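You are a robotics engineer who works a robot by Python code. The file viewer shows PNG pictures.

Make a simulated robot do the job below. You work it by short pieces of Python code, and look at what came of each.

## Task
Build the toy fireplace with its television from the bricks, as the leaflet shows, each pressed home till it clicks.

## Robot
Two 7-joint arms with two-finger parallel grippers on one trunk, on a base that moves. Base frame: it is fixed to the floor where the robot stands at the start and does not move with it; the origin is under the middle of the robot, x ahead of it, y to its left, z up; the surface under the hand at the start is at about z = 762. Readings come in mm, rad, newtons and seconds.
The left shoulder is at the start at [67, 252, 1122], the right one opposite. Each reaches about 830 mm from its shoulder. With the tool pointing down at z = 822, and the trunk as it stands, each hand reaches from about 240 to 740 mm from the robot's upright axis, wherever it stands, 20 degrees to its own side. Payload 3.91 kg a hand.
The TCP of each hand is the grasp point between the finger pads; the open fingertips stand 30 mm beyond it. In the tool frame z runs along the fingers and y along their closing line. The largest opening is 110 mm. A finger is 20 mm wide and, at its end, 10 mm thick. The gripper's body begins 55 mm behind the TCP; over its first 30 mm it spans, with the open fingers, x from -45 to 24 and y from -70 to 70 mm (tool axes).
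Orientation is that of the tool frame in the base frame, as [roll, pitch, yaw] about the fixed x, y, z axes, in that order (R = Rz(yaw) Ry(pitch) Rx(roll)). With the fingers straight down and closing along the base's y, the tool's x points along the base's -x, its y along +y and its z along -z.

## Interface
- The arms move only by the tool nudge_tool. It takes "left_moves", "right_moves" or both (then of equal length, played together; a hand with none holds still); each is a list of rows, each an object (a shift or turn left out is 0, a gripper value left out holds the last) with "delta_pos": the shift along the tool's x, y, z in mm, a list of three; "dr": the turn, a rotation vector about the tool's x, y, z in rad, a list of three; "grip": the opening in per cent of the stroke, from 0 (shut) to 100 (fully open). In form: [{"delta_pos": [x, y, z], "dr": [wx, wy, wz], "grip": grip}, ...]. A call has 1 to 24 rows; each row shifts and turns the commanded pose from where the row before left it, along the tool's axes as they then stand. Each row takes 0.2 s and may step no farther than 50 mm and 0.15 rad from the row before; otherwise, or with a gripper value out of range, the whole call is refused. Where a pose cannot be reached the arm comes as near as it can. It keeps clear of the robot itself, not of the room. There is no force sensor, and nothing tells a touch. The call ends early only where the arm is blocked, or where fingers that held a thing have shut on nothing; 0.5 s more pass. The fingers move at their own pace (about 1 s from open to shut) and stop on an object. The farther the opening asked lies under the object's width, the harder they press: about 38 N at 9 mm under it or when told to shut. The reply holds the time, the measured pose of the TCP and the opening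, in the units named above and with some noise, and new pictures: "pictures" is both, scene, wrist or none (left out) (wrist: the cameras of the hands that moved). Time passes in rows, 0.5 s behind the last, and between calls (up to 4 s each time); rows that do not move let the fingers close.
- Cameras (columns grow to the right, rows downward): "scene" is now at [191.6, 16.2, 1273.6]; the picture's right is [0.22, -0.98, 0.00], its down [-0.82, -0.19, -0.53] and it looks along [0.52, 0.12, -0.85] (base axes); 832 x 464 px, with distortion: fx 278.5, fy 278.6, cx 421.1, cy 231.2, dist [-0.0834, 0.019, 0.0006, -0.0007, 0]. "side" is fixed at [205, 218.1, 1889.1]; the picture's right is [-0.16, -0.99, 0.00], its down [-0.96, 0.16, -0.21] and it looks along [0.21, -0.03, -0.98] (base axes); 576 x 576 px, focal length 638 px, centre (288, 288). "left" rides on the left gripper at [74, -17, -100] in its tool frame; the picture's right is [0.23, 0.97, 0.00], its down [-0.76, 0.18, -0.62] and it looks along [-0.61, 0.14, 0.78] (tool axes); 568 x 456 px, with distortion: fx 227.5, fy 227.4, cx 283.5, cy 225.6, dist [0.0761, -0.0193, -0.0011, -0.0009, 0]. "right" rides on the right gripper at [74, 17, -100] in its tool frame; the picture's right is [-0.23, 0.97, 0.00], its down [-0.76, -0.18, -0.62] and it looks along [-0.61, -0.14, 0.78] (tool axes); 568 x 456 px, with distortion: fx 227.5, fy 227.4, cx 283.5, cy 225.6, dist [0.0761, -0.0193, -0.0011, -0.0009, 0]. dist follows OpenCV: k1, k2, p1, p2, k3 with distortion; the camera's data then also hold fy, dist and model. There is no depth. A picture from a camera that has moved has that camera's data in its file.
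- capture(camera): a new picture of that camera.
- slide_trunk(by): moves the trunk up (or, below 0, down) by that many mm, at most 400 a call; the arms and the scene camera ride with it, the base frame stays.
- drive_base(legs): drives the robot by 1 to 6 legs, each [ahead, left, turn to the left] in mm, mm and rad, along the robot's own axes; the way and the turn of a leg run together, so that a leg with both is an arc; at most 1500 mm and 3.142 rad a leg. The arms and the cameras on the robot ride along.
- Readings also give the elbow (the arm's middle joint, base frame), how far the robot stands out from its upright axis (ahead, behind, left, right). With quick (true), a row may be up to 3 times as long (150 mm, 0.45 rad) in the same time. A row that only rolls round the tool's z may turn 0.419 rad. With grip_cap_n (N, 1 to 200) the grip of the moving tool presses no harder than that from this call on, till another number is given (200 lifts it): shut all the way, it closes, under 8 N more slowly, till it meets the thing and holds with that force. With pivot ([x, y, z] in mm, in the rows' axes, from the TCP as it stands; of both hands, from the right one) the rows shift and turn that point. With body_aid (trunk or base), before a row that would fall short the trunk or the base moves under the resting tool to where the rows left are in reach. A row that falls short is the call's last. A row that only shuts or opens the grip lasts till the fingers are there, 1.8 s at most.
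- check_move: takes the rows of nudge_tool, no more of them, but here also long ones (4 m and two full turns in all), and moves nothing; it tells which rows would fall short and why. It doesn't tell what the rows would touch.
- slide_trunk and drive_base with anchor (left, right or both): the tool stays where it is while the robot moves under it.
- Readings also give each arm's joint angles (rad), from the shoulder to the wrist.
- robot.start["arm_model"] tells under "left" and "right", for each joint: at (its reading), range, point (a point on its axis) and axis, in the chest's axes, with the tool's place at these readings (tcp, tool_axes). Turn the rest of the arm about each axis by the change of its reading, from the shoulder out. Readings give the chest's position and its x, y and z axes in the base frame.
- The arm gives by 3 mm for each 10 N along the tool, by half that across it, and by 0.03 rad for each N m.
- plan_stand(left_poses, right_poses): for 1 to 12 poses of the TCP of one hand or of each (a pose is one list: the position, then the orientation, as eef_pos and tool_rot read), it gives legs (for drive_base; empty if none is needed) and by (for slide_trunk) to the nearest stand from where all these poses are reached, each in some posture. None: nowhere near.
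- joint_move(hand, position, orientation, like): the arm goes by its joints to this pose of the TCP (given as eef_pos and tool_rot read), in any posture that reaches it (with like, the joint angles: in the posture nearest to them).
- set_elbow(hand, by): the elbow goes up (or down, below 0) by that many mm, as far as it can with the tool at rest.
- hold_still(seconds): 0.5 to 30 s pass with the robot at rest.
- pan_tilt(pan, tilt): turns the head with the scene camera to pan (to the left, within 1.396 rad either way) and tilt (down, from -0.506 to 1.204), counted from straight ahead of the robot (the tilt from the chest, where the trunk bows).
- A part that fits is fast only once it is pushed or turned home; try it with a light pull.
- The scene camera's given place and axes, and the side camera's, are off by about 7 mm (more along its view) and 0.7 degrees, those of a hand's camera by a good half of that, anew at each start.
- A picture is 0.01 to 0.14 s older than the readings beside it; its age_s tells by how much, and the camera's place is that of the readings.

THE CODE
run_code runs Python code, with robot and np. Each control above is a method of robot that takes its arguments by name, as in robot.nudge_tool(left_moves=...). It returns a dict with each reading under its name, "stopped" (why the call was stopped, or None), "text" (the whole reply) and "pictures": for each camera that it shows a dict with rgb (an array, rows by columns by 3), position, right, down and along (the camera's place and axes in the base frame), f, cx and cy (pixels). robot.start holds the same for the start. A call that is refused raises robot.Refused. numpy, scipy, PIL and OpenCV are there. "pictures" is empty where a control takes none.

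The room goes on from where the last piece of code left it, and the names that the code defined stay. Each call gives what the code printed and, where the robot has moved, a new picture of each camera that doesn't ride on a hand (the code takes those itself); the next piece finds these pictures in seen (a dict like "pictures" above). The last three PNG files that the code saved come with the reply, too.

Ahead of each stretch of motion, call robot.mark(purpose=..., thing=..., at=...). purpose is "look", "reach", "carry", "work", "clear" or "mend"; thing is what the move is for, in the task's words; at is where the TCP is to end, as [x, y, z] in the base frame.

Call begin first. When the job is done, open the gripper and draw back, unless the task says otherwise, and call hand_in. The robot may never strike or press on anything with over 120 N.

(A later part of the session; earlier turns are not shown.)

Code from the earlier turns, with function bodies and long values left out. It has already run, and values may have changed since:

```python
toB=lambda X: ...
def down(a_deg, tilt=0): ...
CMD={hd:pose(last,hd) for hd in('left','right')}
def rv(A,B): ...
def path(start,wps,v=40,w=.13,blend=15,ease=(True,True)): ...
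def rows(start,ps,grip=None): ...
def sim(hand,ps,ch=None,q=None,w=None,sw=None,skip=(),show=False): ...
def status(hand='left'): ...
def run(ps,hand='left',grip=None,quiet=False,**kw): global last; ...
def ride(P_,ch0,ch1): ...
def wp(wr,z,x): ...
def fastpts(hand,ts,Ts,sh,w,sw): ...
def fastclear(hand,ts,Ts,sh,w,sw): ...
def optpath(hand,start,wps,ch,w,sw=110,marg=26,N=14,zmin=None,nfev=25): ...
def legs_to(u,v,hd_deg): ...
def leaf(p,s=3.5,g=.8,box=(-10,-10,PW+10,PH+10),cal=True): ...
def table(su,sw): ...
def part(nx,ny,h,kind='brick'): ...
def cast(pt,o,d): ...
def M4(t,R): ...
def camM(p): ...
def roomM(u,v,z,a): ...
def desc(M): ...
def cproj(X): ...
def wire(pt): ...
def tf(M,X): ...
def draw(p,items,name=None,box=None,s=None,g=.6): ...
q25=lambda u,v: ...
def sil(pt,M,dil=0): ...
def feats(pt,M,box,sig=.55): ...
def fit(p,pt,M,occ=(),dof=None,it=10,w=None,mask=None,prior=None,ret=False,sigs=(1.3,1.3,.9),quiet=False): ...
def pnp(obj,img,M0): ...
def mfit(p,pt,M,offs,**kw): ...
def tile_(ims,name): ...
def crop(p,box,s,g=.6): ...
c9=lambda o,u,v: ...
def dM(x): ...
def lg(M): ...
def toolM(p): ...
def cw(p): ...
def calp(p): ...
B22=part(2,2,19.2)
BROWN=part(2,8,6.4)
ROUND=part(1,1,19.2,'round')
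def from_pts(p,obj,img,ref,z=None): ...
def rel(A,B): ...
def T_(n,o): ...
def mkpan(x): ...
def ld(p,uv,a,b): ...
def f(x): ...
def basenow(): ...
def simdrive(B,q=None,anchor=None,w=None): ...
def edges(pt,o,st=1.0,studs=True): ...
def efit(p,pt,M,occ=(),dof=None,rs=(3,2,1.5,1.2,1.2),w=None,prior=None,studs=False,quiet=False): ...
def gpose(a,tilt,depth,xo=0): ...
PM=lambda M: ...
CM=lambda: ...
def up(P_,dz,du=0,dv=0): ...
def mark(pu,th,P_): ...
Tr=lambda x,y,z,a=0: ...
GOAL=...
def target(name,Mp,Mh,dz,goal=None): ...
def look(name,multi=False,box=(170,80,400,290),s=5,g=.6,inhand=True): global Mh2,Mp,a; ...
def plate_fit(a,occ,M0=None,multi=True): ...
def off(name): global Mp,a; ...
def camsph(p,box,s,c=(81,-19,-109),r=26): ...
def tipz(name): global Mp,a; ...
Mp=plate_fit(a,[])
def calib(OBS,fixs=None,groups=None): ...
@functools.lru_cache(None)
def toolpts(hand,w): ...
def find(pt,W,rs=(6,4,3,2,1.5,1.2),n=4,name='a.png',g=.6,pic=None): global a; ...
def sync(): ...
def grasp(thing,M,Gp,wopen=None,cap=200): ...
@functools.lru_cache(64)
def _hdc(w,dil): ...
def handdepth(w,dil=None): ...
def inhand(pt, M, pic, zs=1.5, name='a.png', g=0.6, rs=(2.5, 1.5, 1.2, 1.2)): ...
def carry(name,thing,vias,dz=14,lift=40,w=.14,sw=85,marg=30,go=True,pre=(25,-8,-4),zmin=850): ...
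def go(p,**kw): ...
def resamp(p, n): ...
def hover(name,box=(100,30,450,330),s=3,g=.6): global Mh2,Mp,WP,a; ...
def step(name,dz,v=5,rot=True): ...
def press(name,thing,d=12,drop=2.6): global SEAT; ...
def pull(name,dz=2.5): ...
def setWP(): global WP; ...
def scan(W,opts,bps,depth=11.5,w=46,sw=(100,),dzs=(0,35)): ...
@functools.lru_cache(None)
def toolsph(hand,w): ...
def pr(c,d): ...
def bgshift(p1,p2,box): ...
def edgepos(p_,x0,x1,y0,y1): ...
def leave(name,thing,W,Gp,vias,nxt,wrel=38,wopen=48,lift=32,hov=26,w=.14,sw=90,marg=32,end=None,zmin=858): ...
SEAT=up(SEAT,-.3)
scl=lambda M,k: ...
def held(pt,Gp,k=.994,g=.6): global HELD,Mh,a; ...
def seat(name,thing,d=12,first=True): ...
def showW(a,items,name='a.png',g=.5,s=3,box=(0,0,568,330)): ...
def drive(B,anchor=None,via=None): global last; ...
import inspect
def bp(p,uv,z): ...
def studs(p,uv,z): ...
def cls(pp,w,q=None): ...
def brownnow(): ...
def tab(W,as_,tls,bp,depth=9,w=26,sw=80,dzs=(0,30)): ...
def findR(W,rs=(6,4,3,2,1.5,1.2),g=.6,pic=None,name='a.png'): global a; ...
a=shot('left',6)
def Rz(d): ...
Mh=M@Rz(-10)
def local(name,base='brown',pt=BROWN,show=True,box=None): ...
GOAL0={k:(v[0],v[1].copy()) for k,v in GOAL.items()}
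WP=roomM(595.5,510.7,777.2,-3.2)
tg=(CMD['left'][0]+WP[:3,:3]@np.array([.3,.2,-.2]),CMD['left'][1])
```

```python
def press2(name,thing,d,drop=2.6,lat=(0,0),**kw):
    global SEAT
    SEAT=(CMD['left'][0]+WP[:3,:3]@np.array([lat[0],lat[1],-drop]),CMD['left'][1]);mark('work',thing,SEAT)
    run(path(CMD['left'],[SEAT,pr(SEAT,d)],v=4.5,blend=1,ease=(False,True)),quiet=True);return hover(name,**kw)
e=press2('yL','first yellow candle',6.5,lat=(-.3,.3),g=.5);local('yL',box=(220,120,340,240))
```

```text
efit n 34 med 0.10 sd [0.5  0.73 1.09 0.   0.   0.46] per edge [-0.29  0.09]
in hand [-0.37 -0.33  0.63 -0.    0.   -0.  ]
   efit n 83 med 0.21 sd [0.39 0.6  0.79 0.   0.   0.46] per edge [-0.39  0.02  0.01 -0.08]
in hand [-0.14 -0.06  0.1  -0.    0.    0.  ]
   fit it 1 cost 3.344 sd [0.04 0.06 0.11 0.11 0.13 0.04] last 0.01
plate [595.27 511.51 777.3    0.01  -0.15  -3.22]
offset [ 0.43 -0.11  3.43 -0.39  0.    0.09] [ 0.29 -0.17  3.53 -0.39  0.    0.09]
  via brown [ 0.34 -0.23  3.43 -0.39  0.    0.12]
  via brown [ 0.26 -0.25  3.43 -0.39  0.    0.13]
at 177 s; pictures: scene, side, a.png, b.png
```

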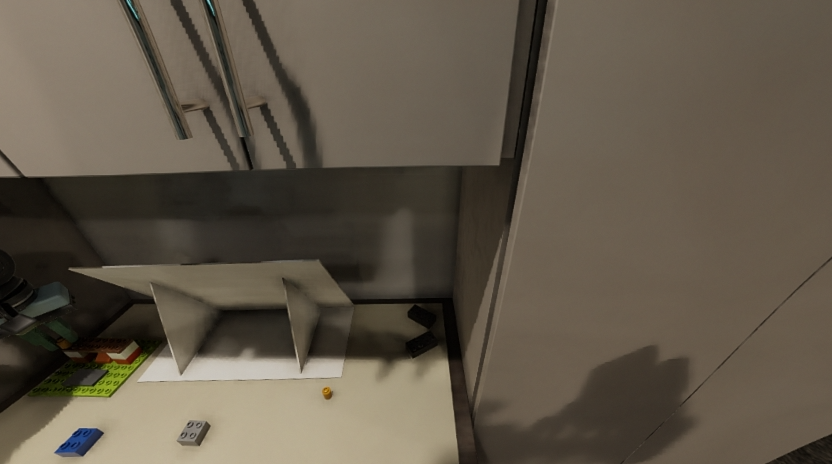

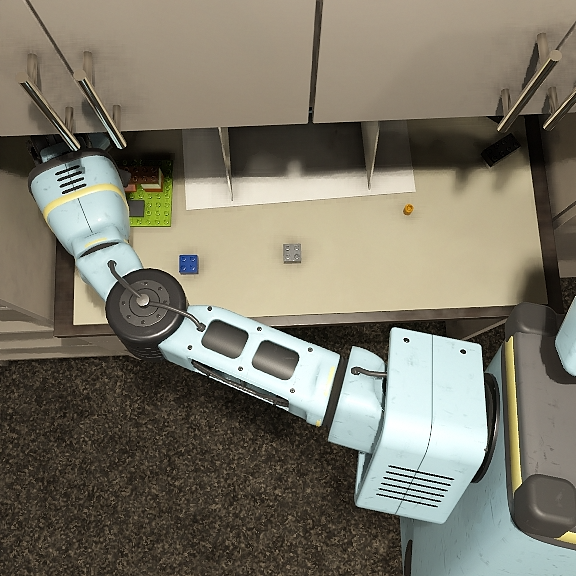

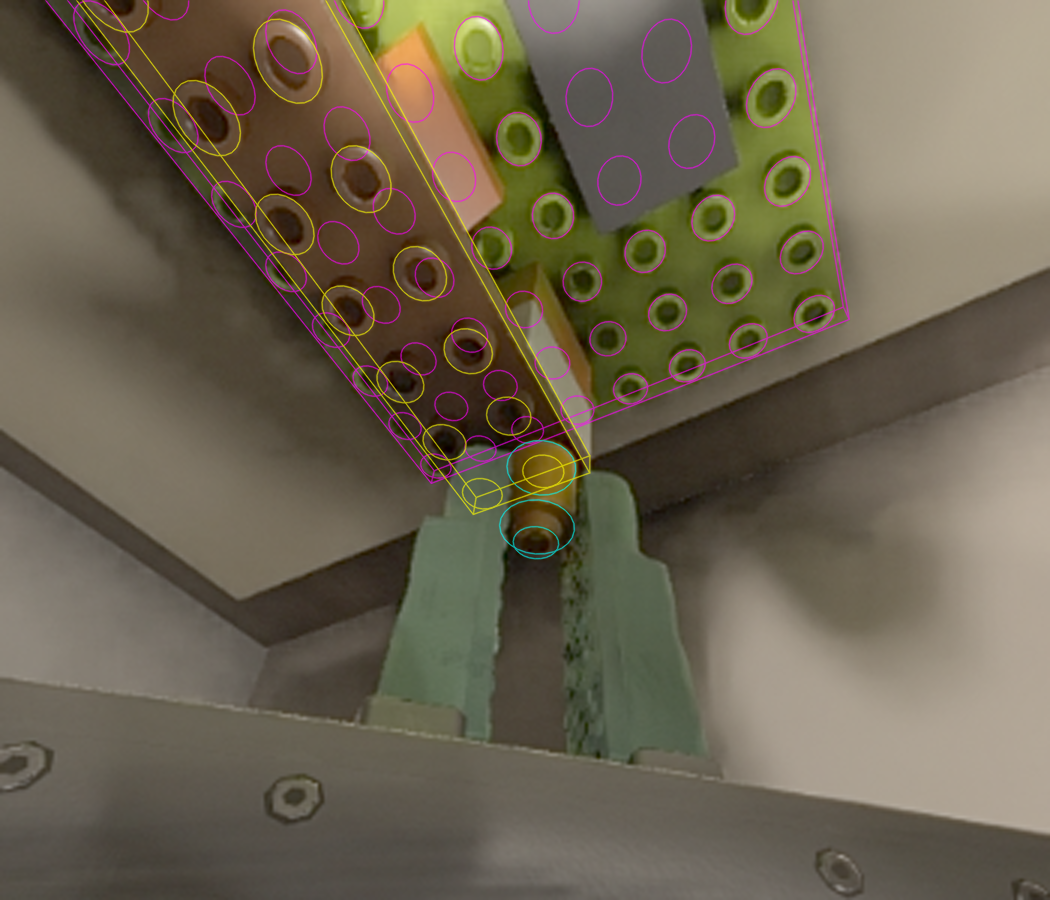

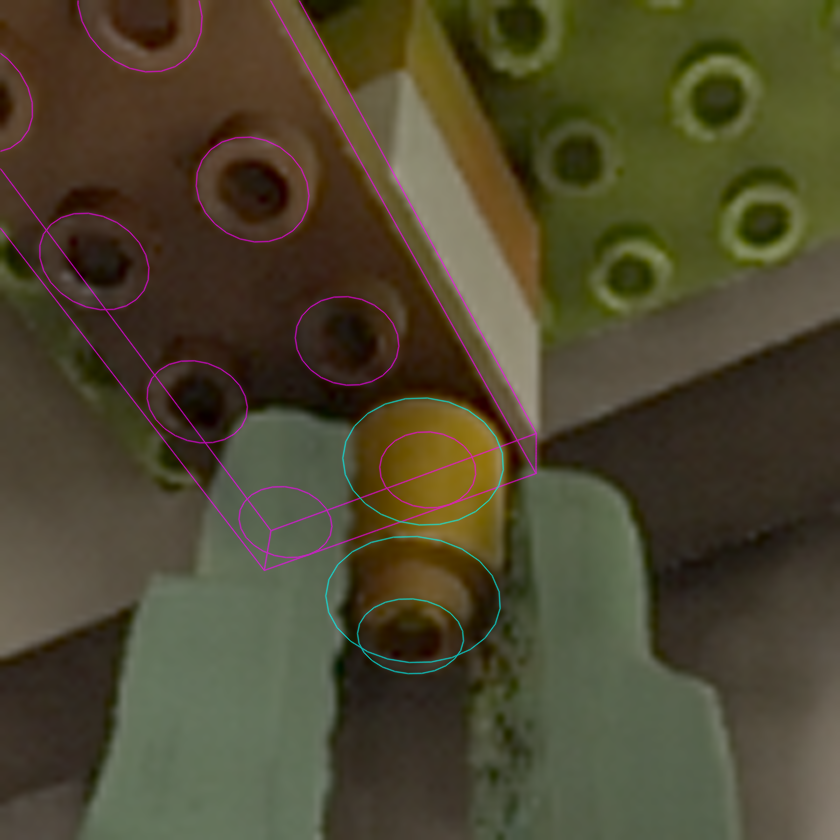

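```python
tg2=(tg[0]+WP[:3,:3]@np.array([.1,1.15,-.8]),tg[1]);mark('carry','first yellow candle',up(tg2,-2.6))
run([up(SEAT,-1),up(tg,1.5),up(tg2,4.2),up(tg2,2.8),tg2],quiet=True);e=off('yL');local('yL',box=(220,120,340,240))
```

```text
fit it 1 cost 3.260 sd [0.04 0.06 0.11 0.11 0.13 0.04] last 0.01
plate [594.66 511.21 777.89   0.06  -0.22  -3.29]
offset [ 2.11  0.65  3.45 -0.42  0.13 -0.  ] tcp [607.7  563.18 863.4 ]
  via brown [ 2.05  0.51  3.45 -0.42  0.13  0.01]
  via brown [ 1.98  0.5   3.45 -0.42  0.13  0.03]
at 178 s; pictures: scene, side, b.png
```

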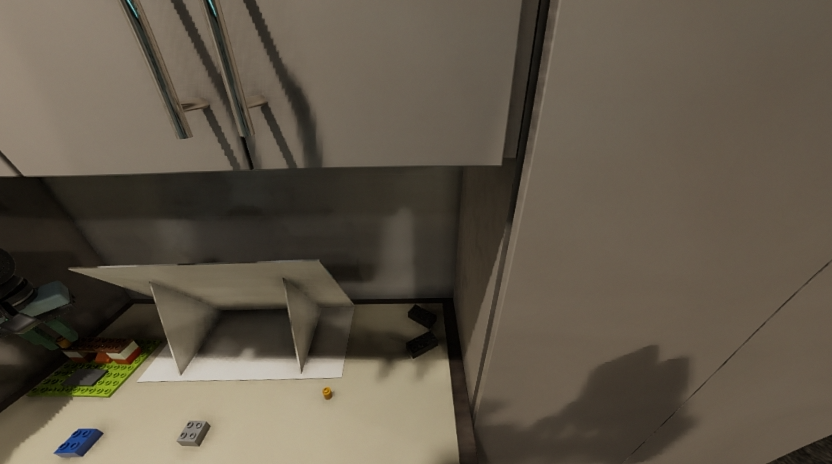

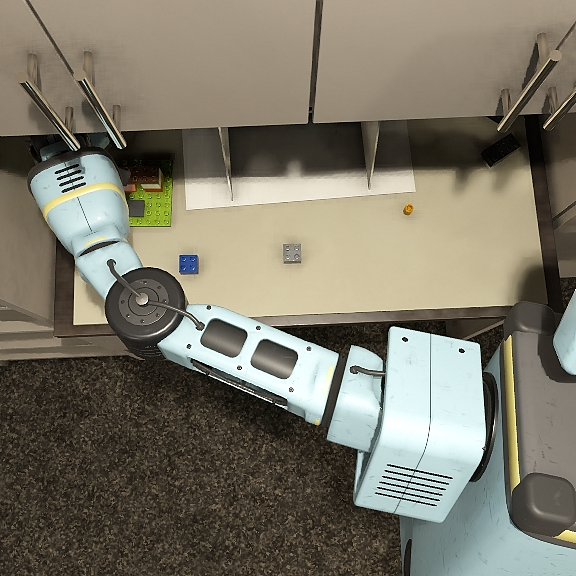

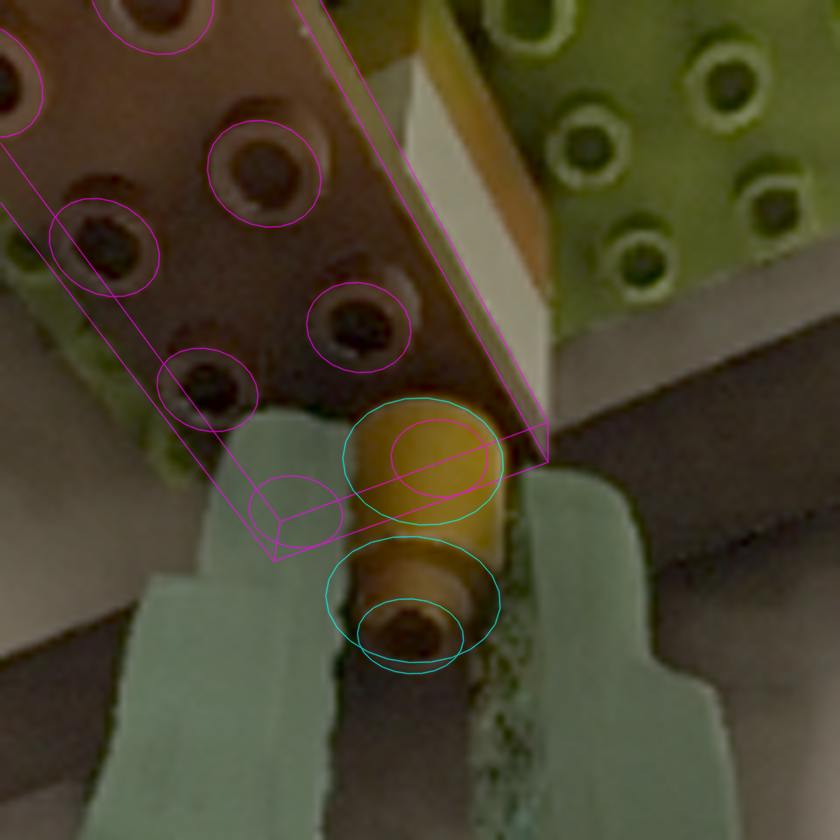

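```python
def slide(name,d,n=3):
    c=CMD['left'];run([(c[0]+WP[:3,:3]@np.array(d)*(i+1)/n,c[1]) for i in range(n)],quiet=True);return off(name)
e=slide('yL',(-2.7,.7,0));local('yL',box=(220,120,340,240))
```

```text
fit it 2 cost 3.338 sd [0.04 0.06 0.12 0.11 0.14 0.04] last 0.01
plate [595.85 510.99 776.89  -0.05  -0.22  -3.06]
offset [ 0.49  0.97  2.33 -0.36  0.1  -0.13] tcp [604.04 564.37 863.4 ]
  via brown [ 0.37  0.95  2.33 -0.36  0.1  -0.12]
  via brown [ 0.25  0.94  2.33 -0.36  0.1  -0.07]
at 179 s; pictures: scene, side, b.png
```

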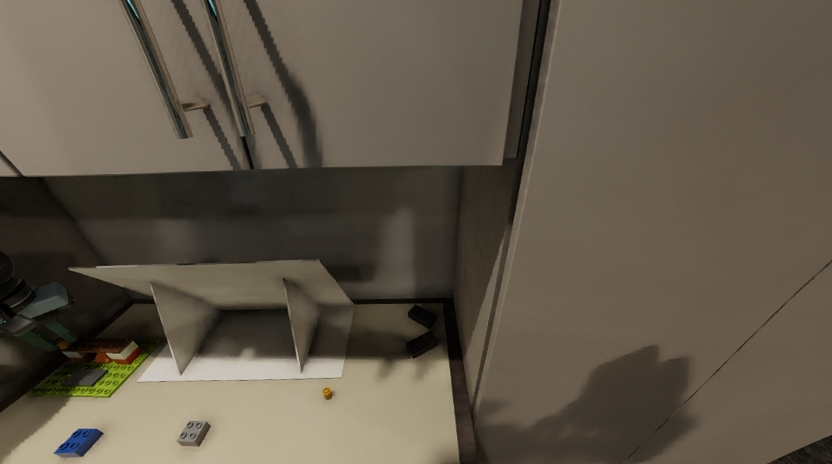

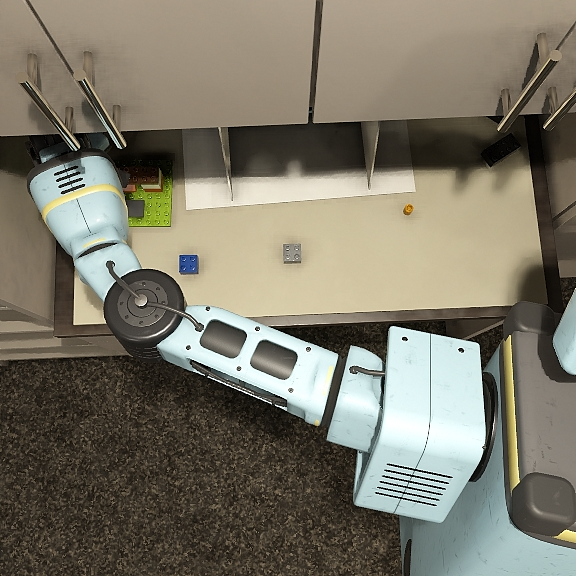

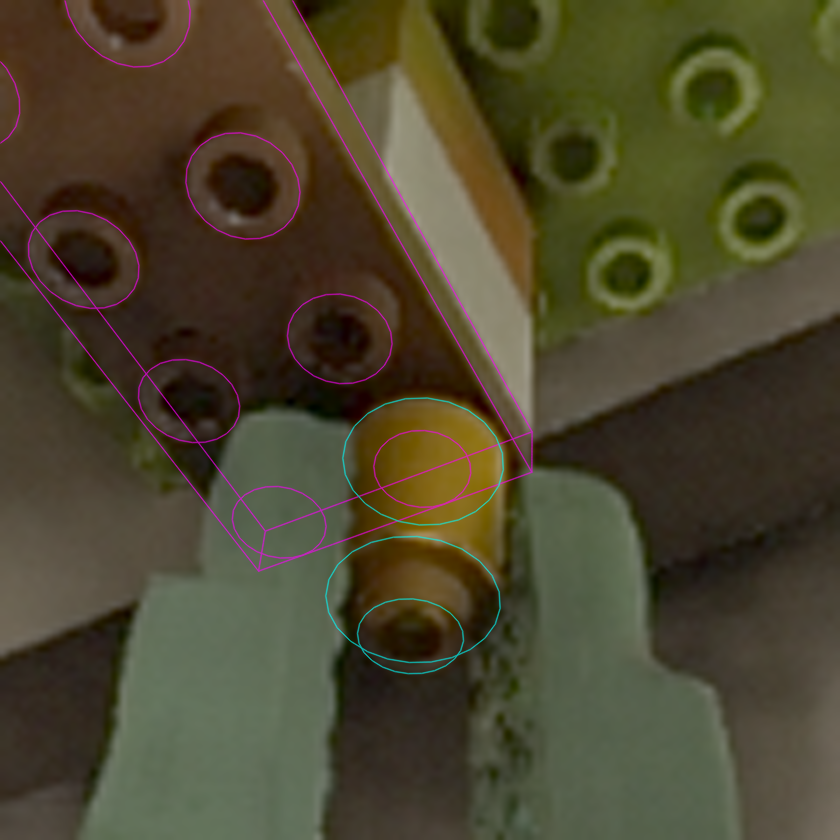

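```python
z1=e[2];e=press2('yL','first yellow candle',7.5,lat=(.5,0),g=.5);print('drop',z1-e[2])
if z1-e[2]>2.6:
    z2=e[2];e=pull('yL',2.2);print('pull moved it by',e[2]-z2)
local('yL',box=(220,120,340,240))
```

```text
efit n 35 med 0.22 sd [0.5  0.75 1.09 0.   0.   0.46] per edge [-0.32  0.18  0.1 ]
in hand [-0.18 -0.22  0.56 -0.    0.   -0.  ]
   efit n 85 med 0.28 sd [0.4  0.64 0.83 0.   0.   0.46] per edge [-0.51  0.09  0.2   0.02 -0.02]
in hand [ 0.01  0.03 -0.03 -0.    0.    0.  ]
   fit it 2 cost 3.239 sd [0.04 0.06 0.12 0.12 0.14 0.04] last 0.00
plate [593.8  512.5  777.08   0.15  -0.23  -3.02]
offset [ 0.46  1.13 -0.8  -0.5   0.   -0.15] [ 0.48  1.16 -0.82 -0.5   0.   -0.15]
drop 3.127194982133645
   efit n 34 med 0.15 sd [0.5  0.75 1.09 0.   0.   0.46] per edge [-0.29  0.11]
in hand [-0.18 -0.19  0.59 -0.    0.   -0.  ]
   efit n 85 med 0.22 sd [0.39 0.64 0.82 0.   0.   0.46] per edge [-0.46  0.08  0.1   0.09 -0.09]
in hand [ 0.04  0.11 -0.09 -0.    0.    0.  ]
   fit it 5 cost 3.304 sd [0.04 0.06 0.12 0.13 0.14 0.05] last 0.00
plate [593.73 511.87 779.78   1.09  -0.11  -2.7 ]
offset [ 0.46  1.29 -0.47 -1.46  0.18 -0.44] [ 0.5   1.4  -0.56 -1.46  0.18 -0.44]
pull moved it by 0.32594997199582565
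  via brown [ 0.39  1.24 -0.47 -1.46  0.18 -0.38]
  via brown [ 0.32  1.23 -0.47 -1.46  0.18 -0.36]
at 181 s; pictures: scene, side, a.png, b.png
```

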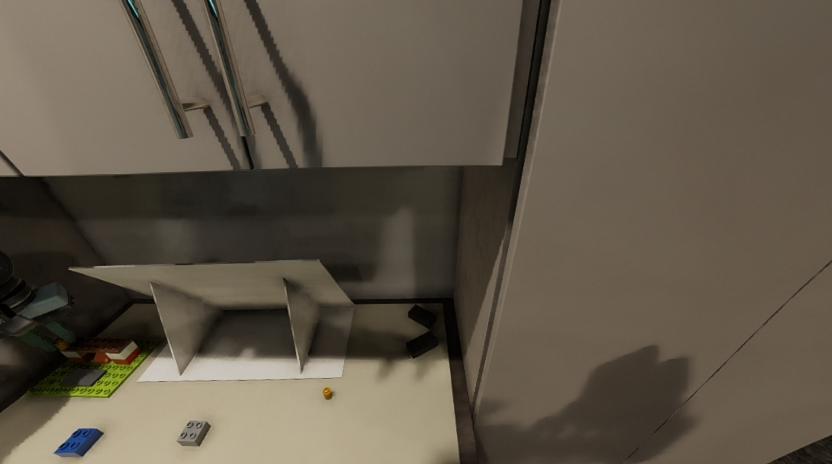

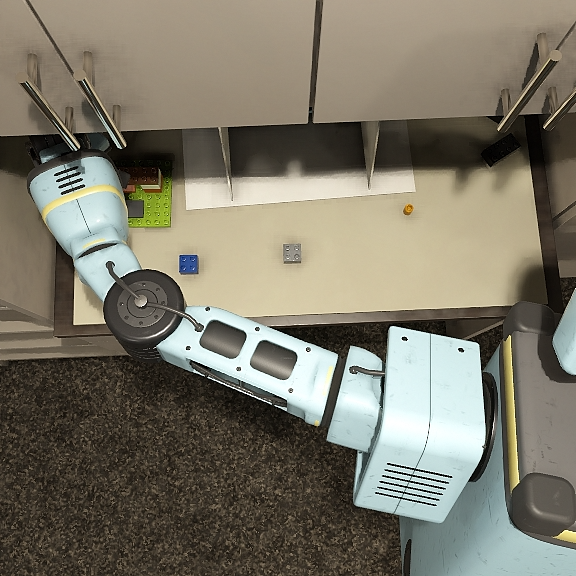

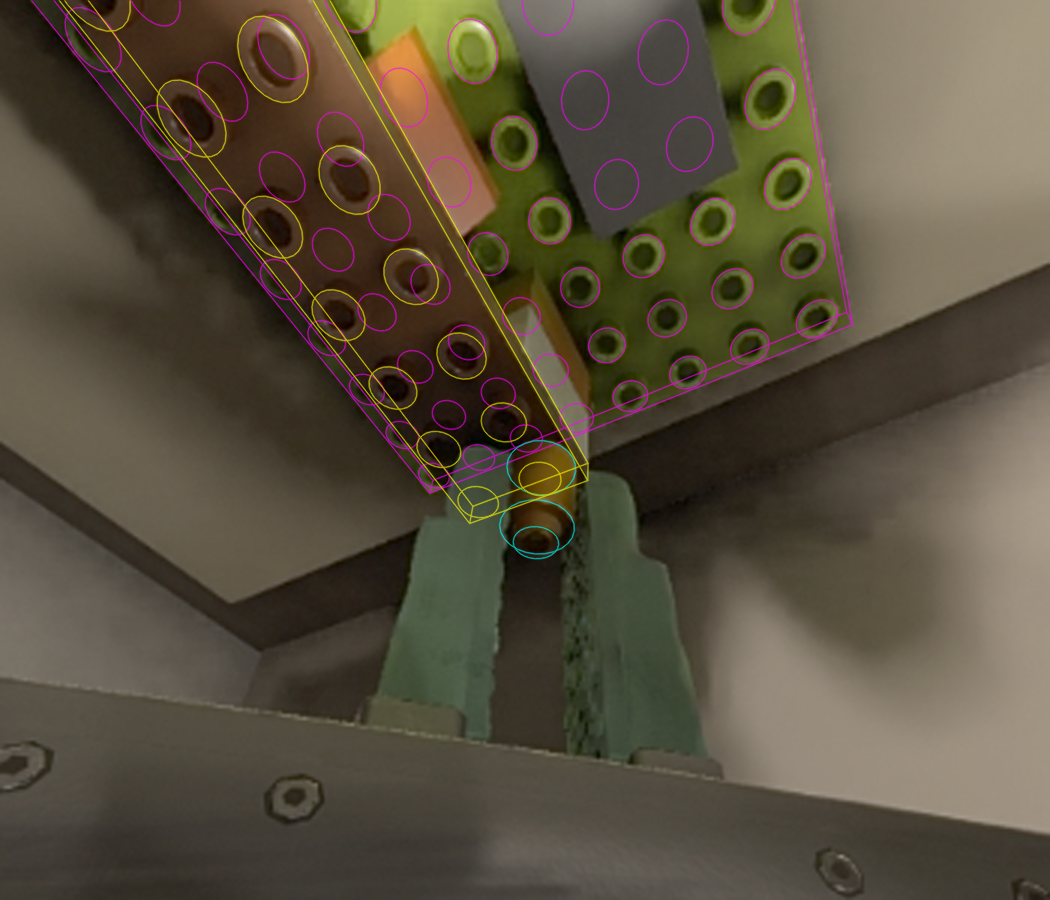

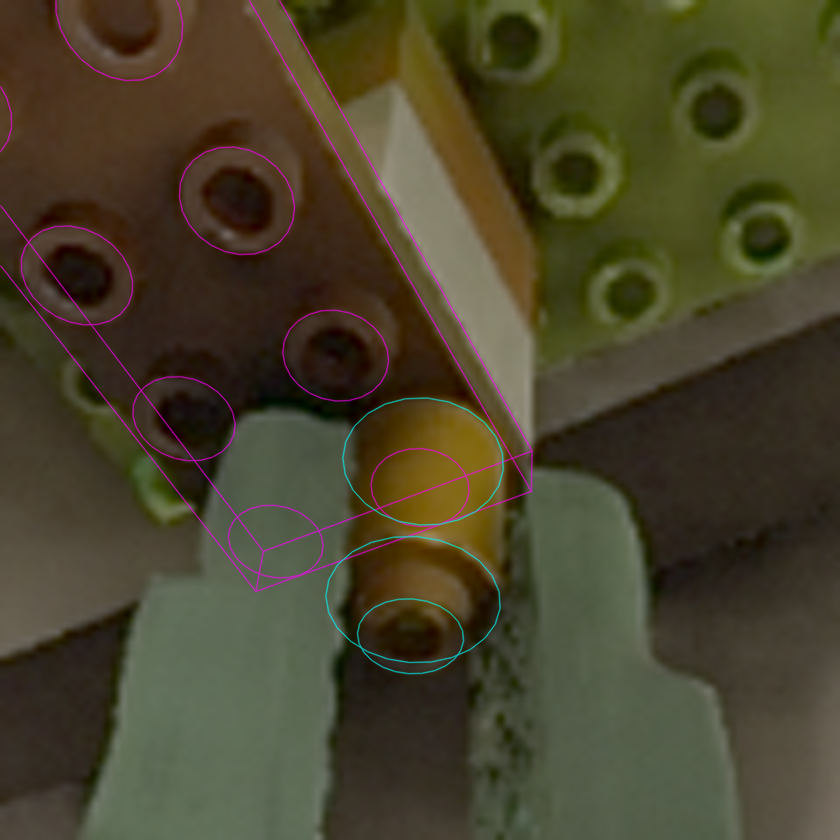

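```python
WP=roomM(594.6,511.6,777.2,-3.0)
GG=gpose(0,10,10.3);WG=roomM(464,219.5,789.8,-1.2)
SEAT=up(SEAT,-1)
do,q=leave('yL','first yellow candle',WG,GG,[(toB([530,460,890]),down(30,10))],'grey brick',wrel=24,wopen=46,lift=32,hov=27,sw=78,marg=38,zmin=856)
pp=inspect.getclosurevars(do).nonlocals['p'];cls(pp,46);
```

```text
n 12 worst (28.3, 'left', 'body', 0) bad [] q [ 1.3   1.77 -1.28  2.38  1.17 -1.05  0.98] sw 70
[[606. 599. 581. 564. 547. 531. 515. 499. 483. 467. 460. 460.]
 [564. 549. 511. 472. 434. 395. 356. 316. 277. 238. 221. 220.]
 [874. 888. 885. 881. 877. 873. 869. 866. 862. 858. 848. 836.]]
n 1 worst (97.0, 'table', 'body', 0) bad [] q [ 1.26  1.73 -1.33  2.34  1.08 -1.    1.02] sw 68
[(28, 'left', 'body'), (42, 'left', 'body'), (47, 'panel', 'wrist'), (36, 'panel', 'body'), (40, 'panel', 'motor'), (52, 'strut', 'tip'), (69, 'strut', 'tip'), (86, 'strut', 'tip'), (100, 'panel', 'wrist'), (114, 'panel', 'wrist'), (120, 'panel', 'wrist'), (121, 'panel', 'wrist')]
at 181 s; pictures: none, as the robot has not moved
```

```python
do,q=leave('yL','first yellow candle',WG,GG,[(toB([530,460,890]),down(30,10))],'grey brick',wrel=26,wopen=46,lift=40,hov=27,sw=78,marg=38,zmin=856)
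do();Ms=find(B22,WG)
```

```text
n 12 worst (28.1, 'left', 'body', 0) bad [] q [ 1.31  1.77 -1.29  2.38  1.17 -1.05  0.98] sw 70
[[606. 602. 584. 566. 548. 532. 516. 500. 484. 468. 460. 460.]
 [564. 555. 516. 478. 438. 399. 359. 319. 279. 239. 221. 220.]
 [875. 896. 892. 887. 882. 877. 872. 868. 863. 858. 848. 836.]]
n 1 worst (97.0, 'table', 'body', 0) bad [] q [ 1.27  1.73 -1.34  2.34  1.08 -1.01  1.02] sw 68
t 184.3 stop None room [455.86 218.95 836.3 ] err [-3.84 -0.64  0.26] [-0.14  0.32  0.03] w 46.3 
 q [1.358, 1.773, -1.34, 2.386, 1.159, -1.066, 0.984] sw 71 (122.57875493659014, 'table', 'body') base [36.7, -131.8, -0.367] chest [79.3, -150.7, 1130.4]
   efit n 215 med 0.22 sd [0.12 0.07 0.   0.   0.   0.34] per edge [ 0.19  0.09 -0.   -0.09 -0.3   0.11 -0.2  -0.31  0.38]
fixed z [465.18 218.07 789.8   -0.     0.    -1.59]
edge    [464.42 218.03 790.95  -0.     0.    -1.64]
   fit it 7 cost 2.250 sd [0.33 0.08 0.42 0.   0.   0.27] last 0.01
photo   [464.06 218.01 791.22  -0.     0.    -1.33]
at 184 s; pictures: scene, side, a.png
```

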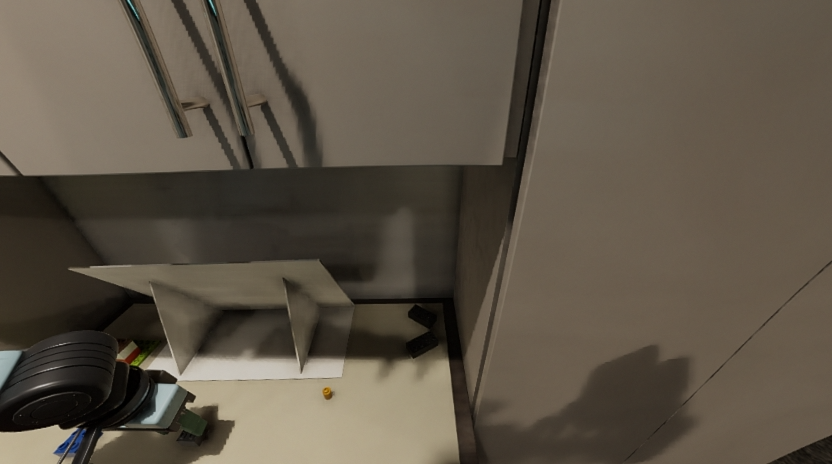

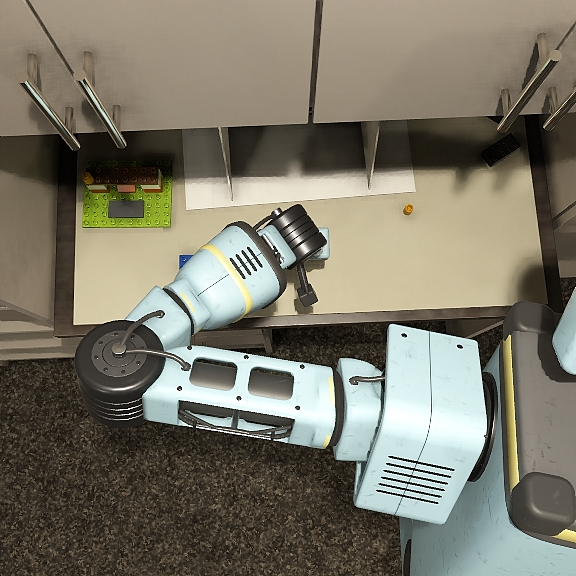

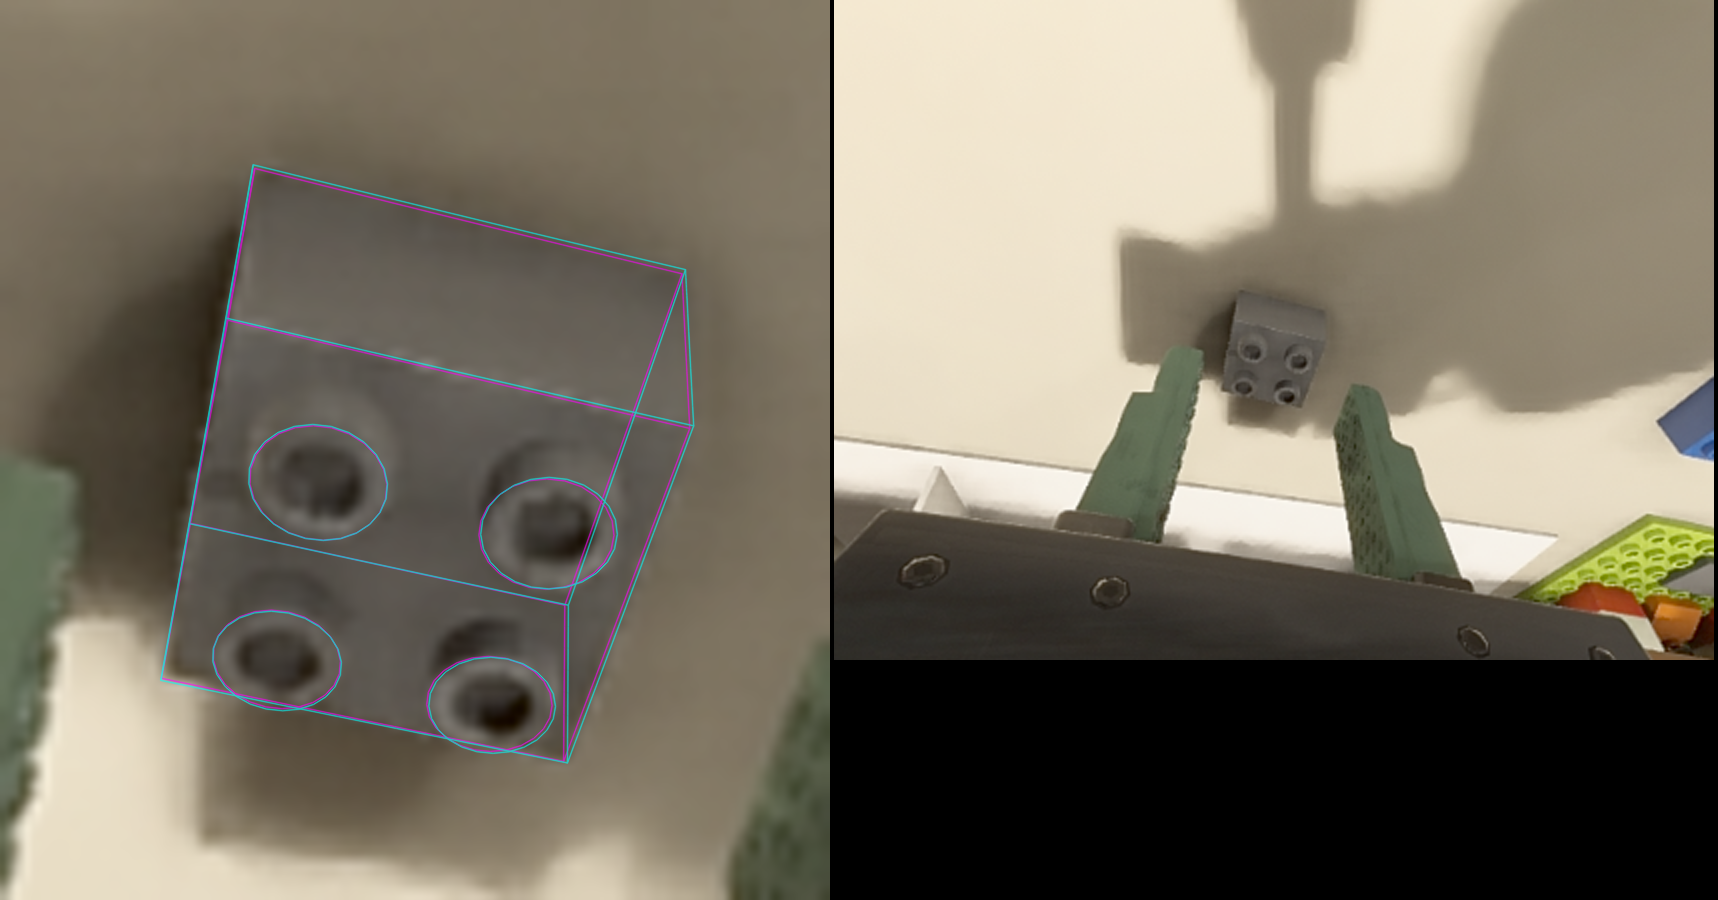

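```python
GG=gpose(0,10,10)
grasp('grey brick',Ms[1],GG); held(B22,GG);sync()
p=carry('grey','grey brick',[(toB([530,430,885]),down(-2,10))],lift=42,sw=75,marg=42,pre=(12,-14,-10),zmin=852);cls(p,31);
```

```text
grasp at [459.45 217.83 809.77] [  3.59  -1.12 -26.53] [ 0.31 -0.32  0.52]
n 4 worst (97.4, 'table', 'body', 3) bad [] q [ 1.33  1.73 -1.39  2.35  1.08 -1.01  1.01] sw 69
t 185.9 stop None room [461.51 218.79 808.9 ] err [ 2.06  0.97 -0.87] [-0.37  0.64 -0.04] w 30.2 
 q [1.318, 1.721, -1.375, 2.339, 1.089, -1.023, 1.004] sw 69 (96.60386063594774, 'table', 'body') base [36.7, -131.8, -0.367] chest [79.4, -150.6, 1130.4]
   efit n 123 med 0.20 sd [0.42 0.12 0.57 0.   0.   0.35] per edge [-0.1  0.1 -0.1 -0.6  0.1 -0.3 -0.1  0.1]
in hand [-1.23 -0.13  0.25 -0.    0.   -0.05]
   efit n 319 med 0.20 sd [0.31 0.08 0.35 0.   0.   0.26] per edge [-0.1   0.1  -0.2  -0.81  0.31  0.1   0.1   0.4  -0.   -0.1  -0.    0.1 ]
in hand [-0.88 -0.12 -0.46 -0.    0.   -0.19]
vs plan [-1.46 -0.22  0.16 -0.    0.   -0.19] tip corners [-11.9   -8.43]
n 11 worst (35.9, 'panel', 'motor', 7) bad [] q [ 1.46  1.57 -1.18  1.1   1.72 -1.22 -0.3 ] sw 80
n 1 worst (51.4, 'panel', 'wrist', 0) bad [] q [ 1.44  1.56 -1.2   1.09  1.74 -1.18 -0.3 ] sw 78
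[[462. 465. 479. 494. 509. 525. 542. 561. 584. 600. 608.]
 [219. 226. 263. 301. 339. 377. 415. 452. 486. 505. 511.]
 [825. 849. 856. 860. 864. 869. 873. 878. 884. 881. 875.]]
[(113, 'table', 'body'), (117, 'panel', 'wrist'), (104, 'panel', 'wrist'), (91, 'panel', 'wrist'), (78, 'panel', 'wrist'), (64, 'panel', 'motor'), (48, 'panel', 'neck'), (36, 'panel', 'motor'), (42, 'panel', 'body'), (49, 'panel', 'body'), (54, 'panel', 'body')]
at 186 s; pictures: scene, side, a.png
```

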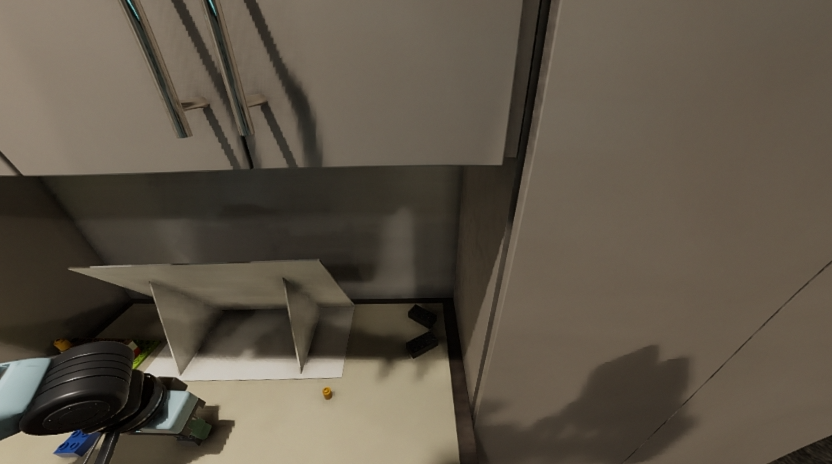

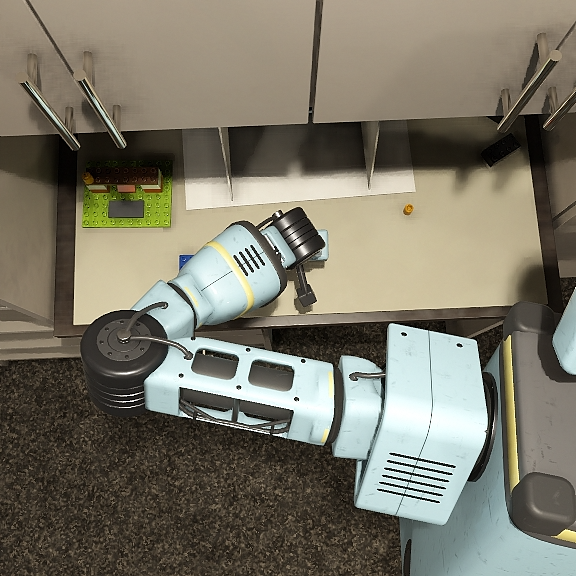

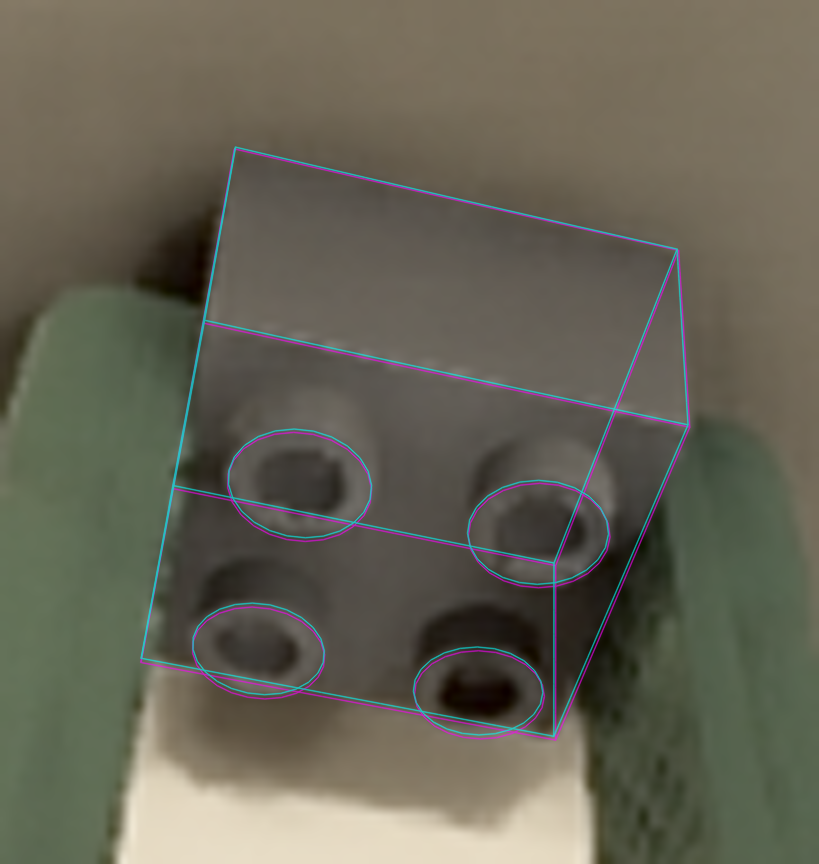

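```python
go(p);sync();e=hover('grey',box=(100,0,480,330),g=.5);local('grey',box=(160,100,400,270))
Mb=fit(a,BROWN,Mp@GOAL['brown'][1],occ=[(B22,Mh),(ROUND,Mp@GOAL['yL'][1])],dof=[0,1,2,5],sigs=(),it=12);print('brown free z',rel(Mp@GOAL['brown'][1],Mb))
Mb=efit(a,BROWN,Mp@GOAL['brown'][1],occ=[(B22,Mh),(ROUND,Mp@GOAL['yL'][1])],dof=[0,1,2,5],rs=(1.5,1.2,1.2),studs=True);print('brown free z',rel(Mp@GOAL['brown'][1],Mb))
Mf=fit(a,B22,Mh,dof=[0,1,2,5],sigs=(),it=12);print('photo in hand',rel(Mh,Mf))
```

```text
t 188.6 stop None room [607.1  510.06 875.6 ] err [-0.98 -1.09  1.02] [-0.55  0.55  0.02] w 30.2 
 q [1.435, 1.573, -1.154, 1.101, 1.707, -1.227, -0.286] sw 80 (53.317090088762185, 'panel', 'body') base [36.7, -131.8, -0.367] chest [79.2, -150.6, 1131.0]
   efit n 124 med 0.10 sd [0.35 0.12 0.48 0.   0.   0.35] per edge [-0.4   0.1  -0.1   0.39  0.11 -0.2  -0.01  0.1 ]
in hand [ 0.01 -0.04  0.19 -0.    0.   -0.08]
   efit n 319 med 0.20 sd [0.27 0.08 0.32 0.   0.   0.26] per edge [-0.2   0.2  -0.2   0.2   0.2   0.1   0.1   0.3  -0.1  -0.1   0.05 -0.2 ]
in hand [ 0.32  0.02 -0.39 -0.    0.   -0.13]
   fit it 1 cost 3.214 sd [0.02 0.02 0.09 0.07 0.13 0.02] last 0.01
plate [595.23 512.34 777.84   0.1   -0.    -2.74]
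offset [-1.14 -0.24 15.65  0.35  0.53  0.03] [-0.82 -0.22 15.26  0.35  0.53 -0.09]
  via brown [-1.19 -0.2  15.65  0.35  0.53  0.21]
  via brown [-1.34 -0.21 15.65  0.35  0.53 -0.08]
   fit it 7 cost 2.884 sd [0.12 0.06 0.17 0.   0.   0.06] last 0.01
brown free z [ 0.51 -0.04 -0.47  0.    0.    0.15]
   efit n 714 med 0.30 sd [0.13 0.06 0.2  0.   0.   0.06] per edge [-0.18  0.48 -0.21  0.3  -0.3   0.1   0.21 -0.15 -0.3  -0.21 -0.21 -0.05]
brown free z [ 0.21 -0.05 -0.26  0.    0.   -0.17]
   fit it 6 cost 2.133 sd [0.14 0.05 0.18 0.   0.   0.14] last 0.01
photo in hand [-0.21 -0.02  0.38 -0.    0.   -0.26]
at 189 s; pictures: scene, side, a.png, b.png
```

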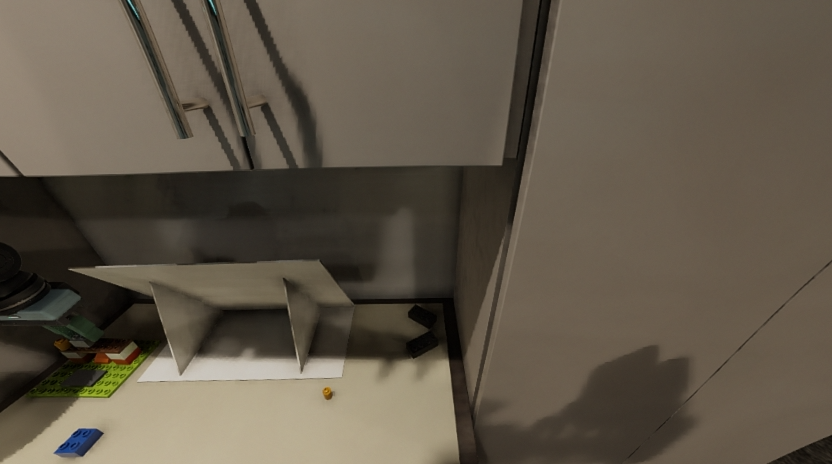

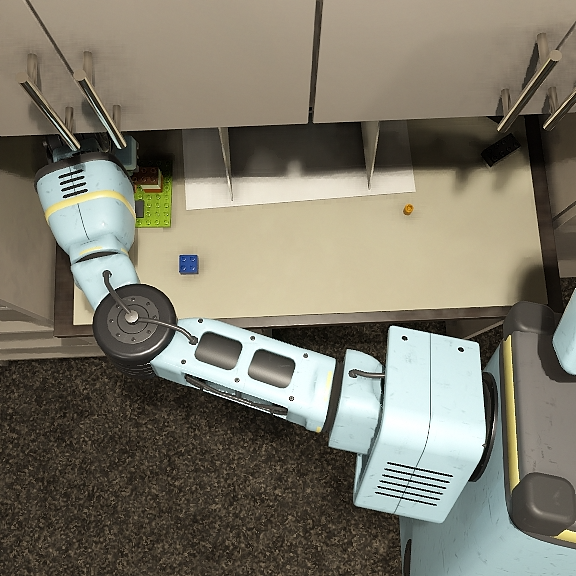

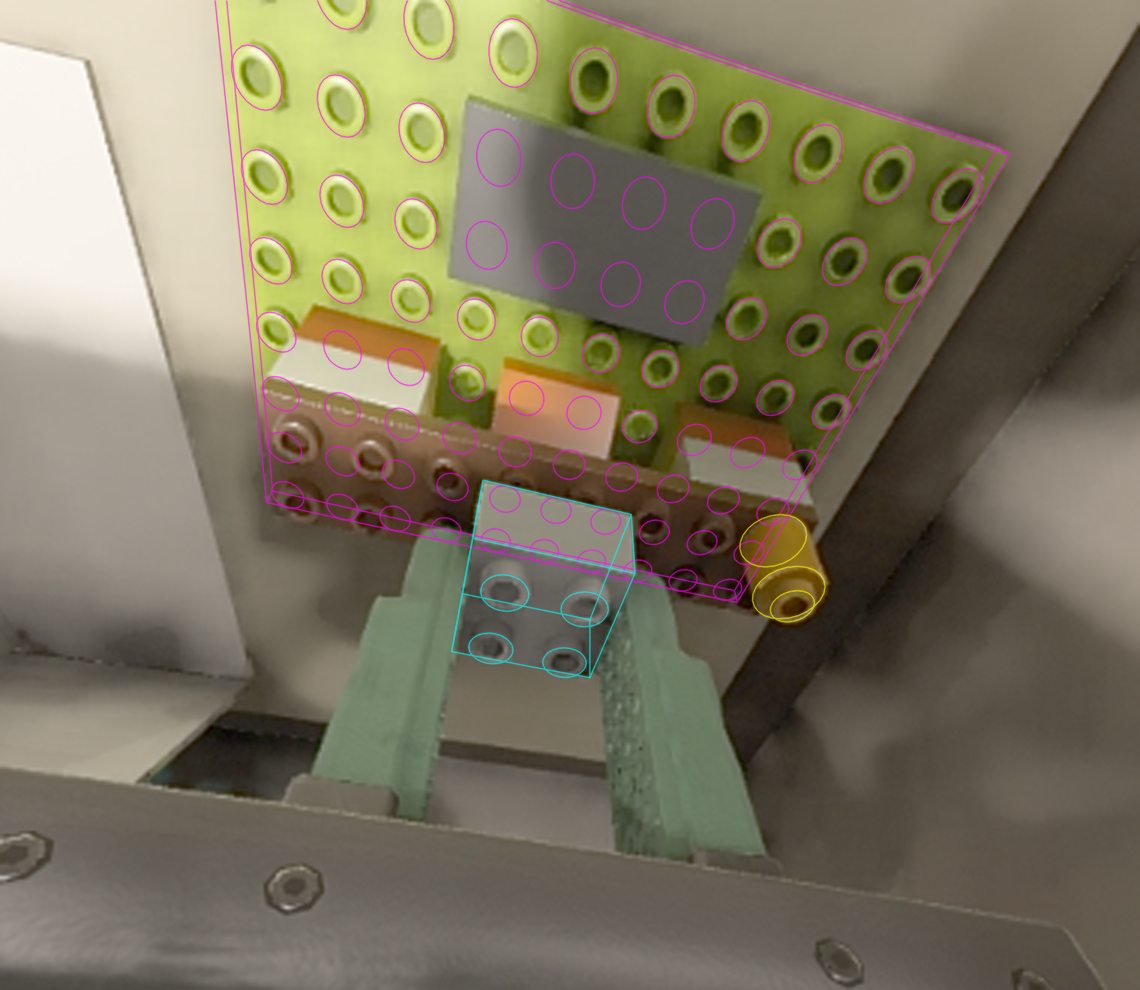

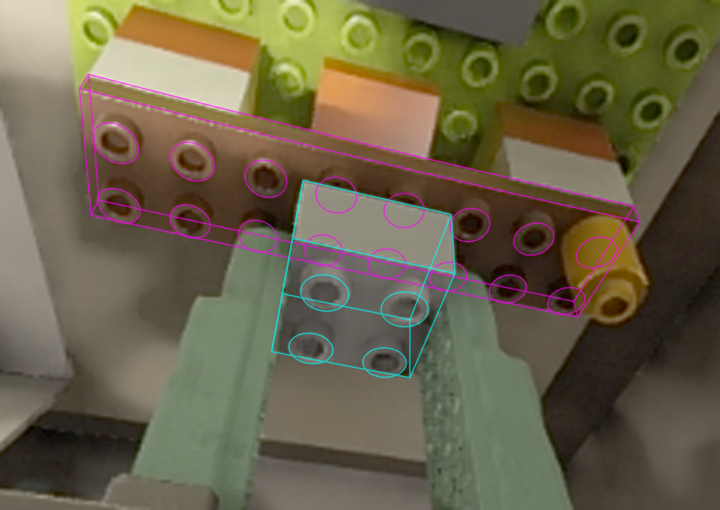

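```python
for n in('brown','yL','yR','grey','black1','black2'):GOAL[n]=(GOAL0[n][0],Tr(.65,.05,-.4)@GOAL0[n][1])
Mh=Mh@Tr(-.1,0,.15)@Rz(-.15);WP=roomM(595,512.2,777.2,-2.8)
def seat2(name,thing,d=12,first=True,pl=2.5):
    if first: e=step(name,6.5,v=8)
    e=step(name,2.0,v=4,rot=False)
    if e[2]>3.9 or np.hypot(*e[:2])>.7: print('not in the lead-in?');return e
    z1=e[2];e=press2(name,thing,d,drop=2.3,g=.5);print('drop',z1-e[2])
    if z1-e[2]>2.6 and e[2]<1:
        z2=e[2];e=pull(name,pl);print('pull moved it by',e[2]-z2)
    return e
e=seat2('grey','grey brick')
```

```text
fit it 1 cost 3.213 sd [0.02 0.02 0.08 0.06 0.11 0.02] last 0.01
plate [595.04 512.55 777.32   0.1   -0.1   -2.75]
offset [ 1.23  0.37  6.1  -0.13  0.03 -0.08] tcp [610.28 511.23 866.7 ]
   fit it 2 cost 3.209 sd [0.02 0.02 0.07 0.06 0.11 0.02] last 0.00
plate [594.1  512.53 778.46  -0.01  -0.02  -2.83]
offset [-0.41  0.08  3.89 -0.14 -0.08  0.1 ] tcp [608.83 511.67 863.4 ]
   efit n 124 med 0.11 sd [0.34 0.12 0.45 0.   0.   0.35] per edge [-0.34  0.06 -0.11  0.2  -0.   -0.2  -0.1   0.2 ]
in hand [-0.03 -0.05  0.19 -0.    0.    0.04]
   efit n 319 med 0.20 sd [0.27 0.08 0.31 0.   0.   0.25] per edge [-0.2   0.15 -0.2   0.2   0.1   0.2  -0.    0.4  -0.1  -0.1   0.   -0.2 ]
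in hand [ 0.29  0.   -0.41 -0.    0.   -0.02]
   fit it 2 cost 3.230 sd [0.02 0.02 0.07 0.06 0.1  0.02] last 0.00
plate [595.48 512.21 777.52   0.12   0.01  -2.83]
offset [-0.55  0.1   0.7  -0.01 -0.47  0.15] [-0.27  0.1   0.29 -0.01 -0.47  0.13]
drop 3.19162269436994
   efit n 124 med 0.11 sd [0.34 0.12 0.46 0.   0.   0.35] per edge [-0.3   0.05 -0.1  -0.01  0.01 -0.19 -0.1   0.2 ]
in hand [-0.03 -0.04  0.18 -0.    0.    0.02]
   efit n 319 med 0.20 sd [0.26 0.08 0.3  0.   0.   0.25] per edge [-0.2   0.15 -0.2  -0.1   0.2   0.1  -0.    0.4  -0.1  -0.1  -0.   -0.2 ]
in hand [ 0.26  0.02 -0.4  -0.    0.   -0.02]
   fit it 2 cost 3.236 sd [0.02 0.02 0.07 0.06 0.1  0.02] last 0.00
plate [594.32 513.37 776.91   0.03   0.15  -2.99]
offset [-0.43  0.06  0.69 -0.08 -0.11  0.13] [-0.17  0.08  0.3  -0.08 -0.11  0.11]
pull moved it by -0.003076092453014212
at 192 s; pictures: scene, side, a.png
```

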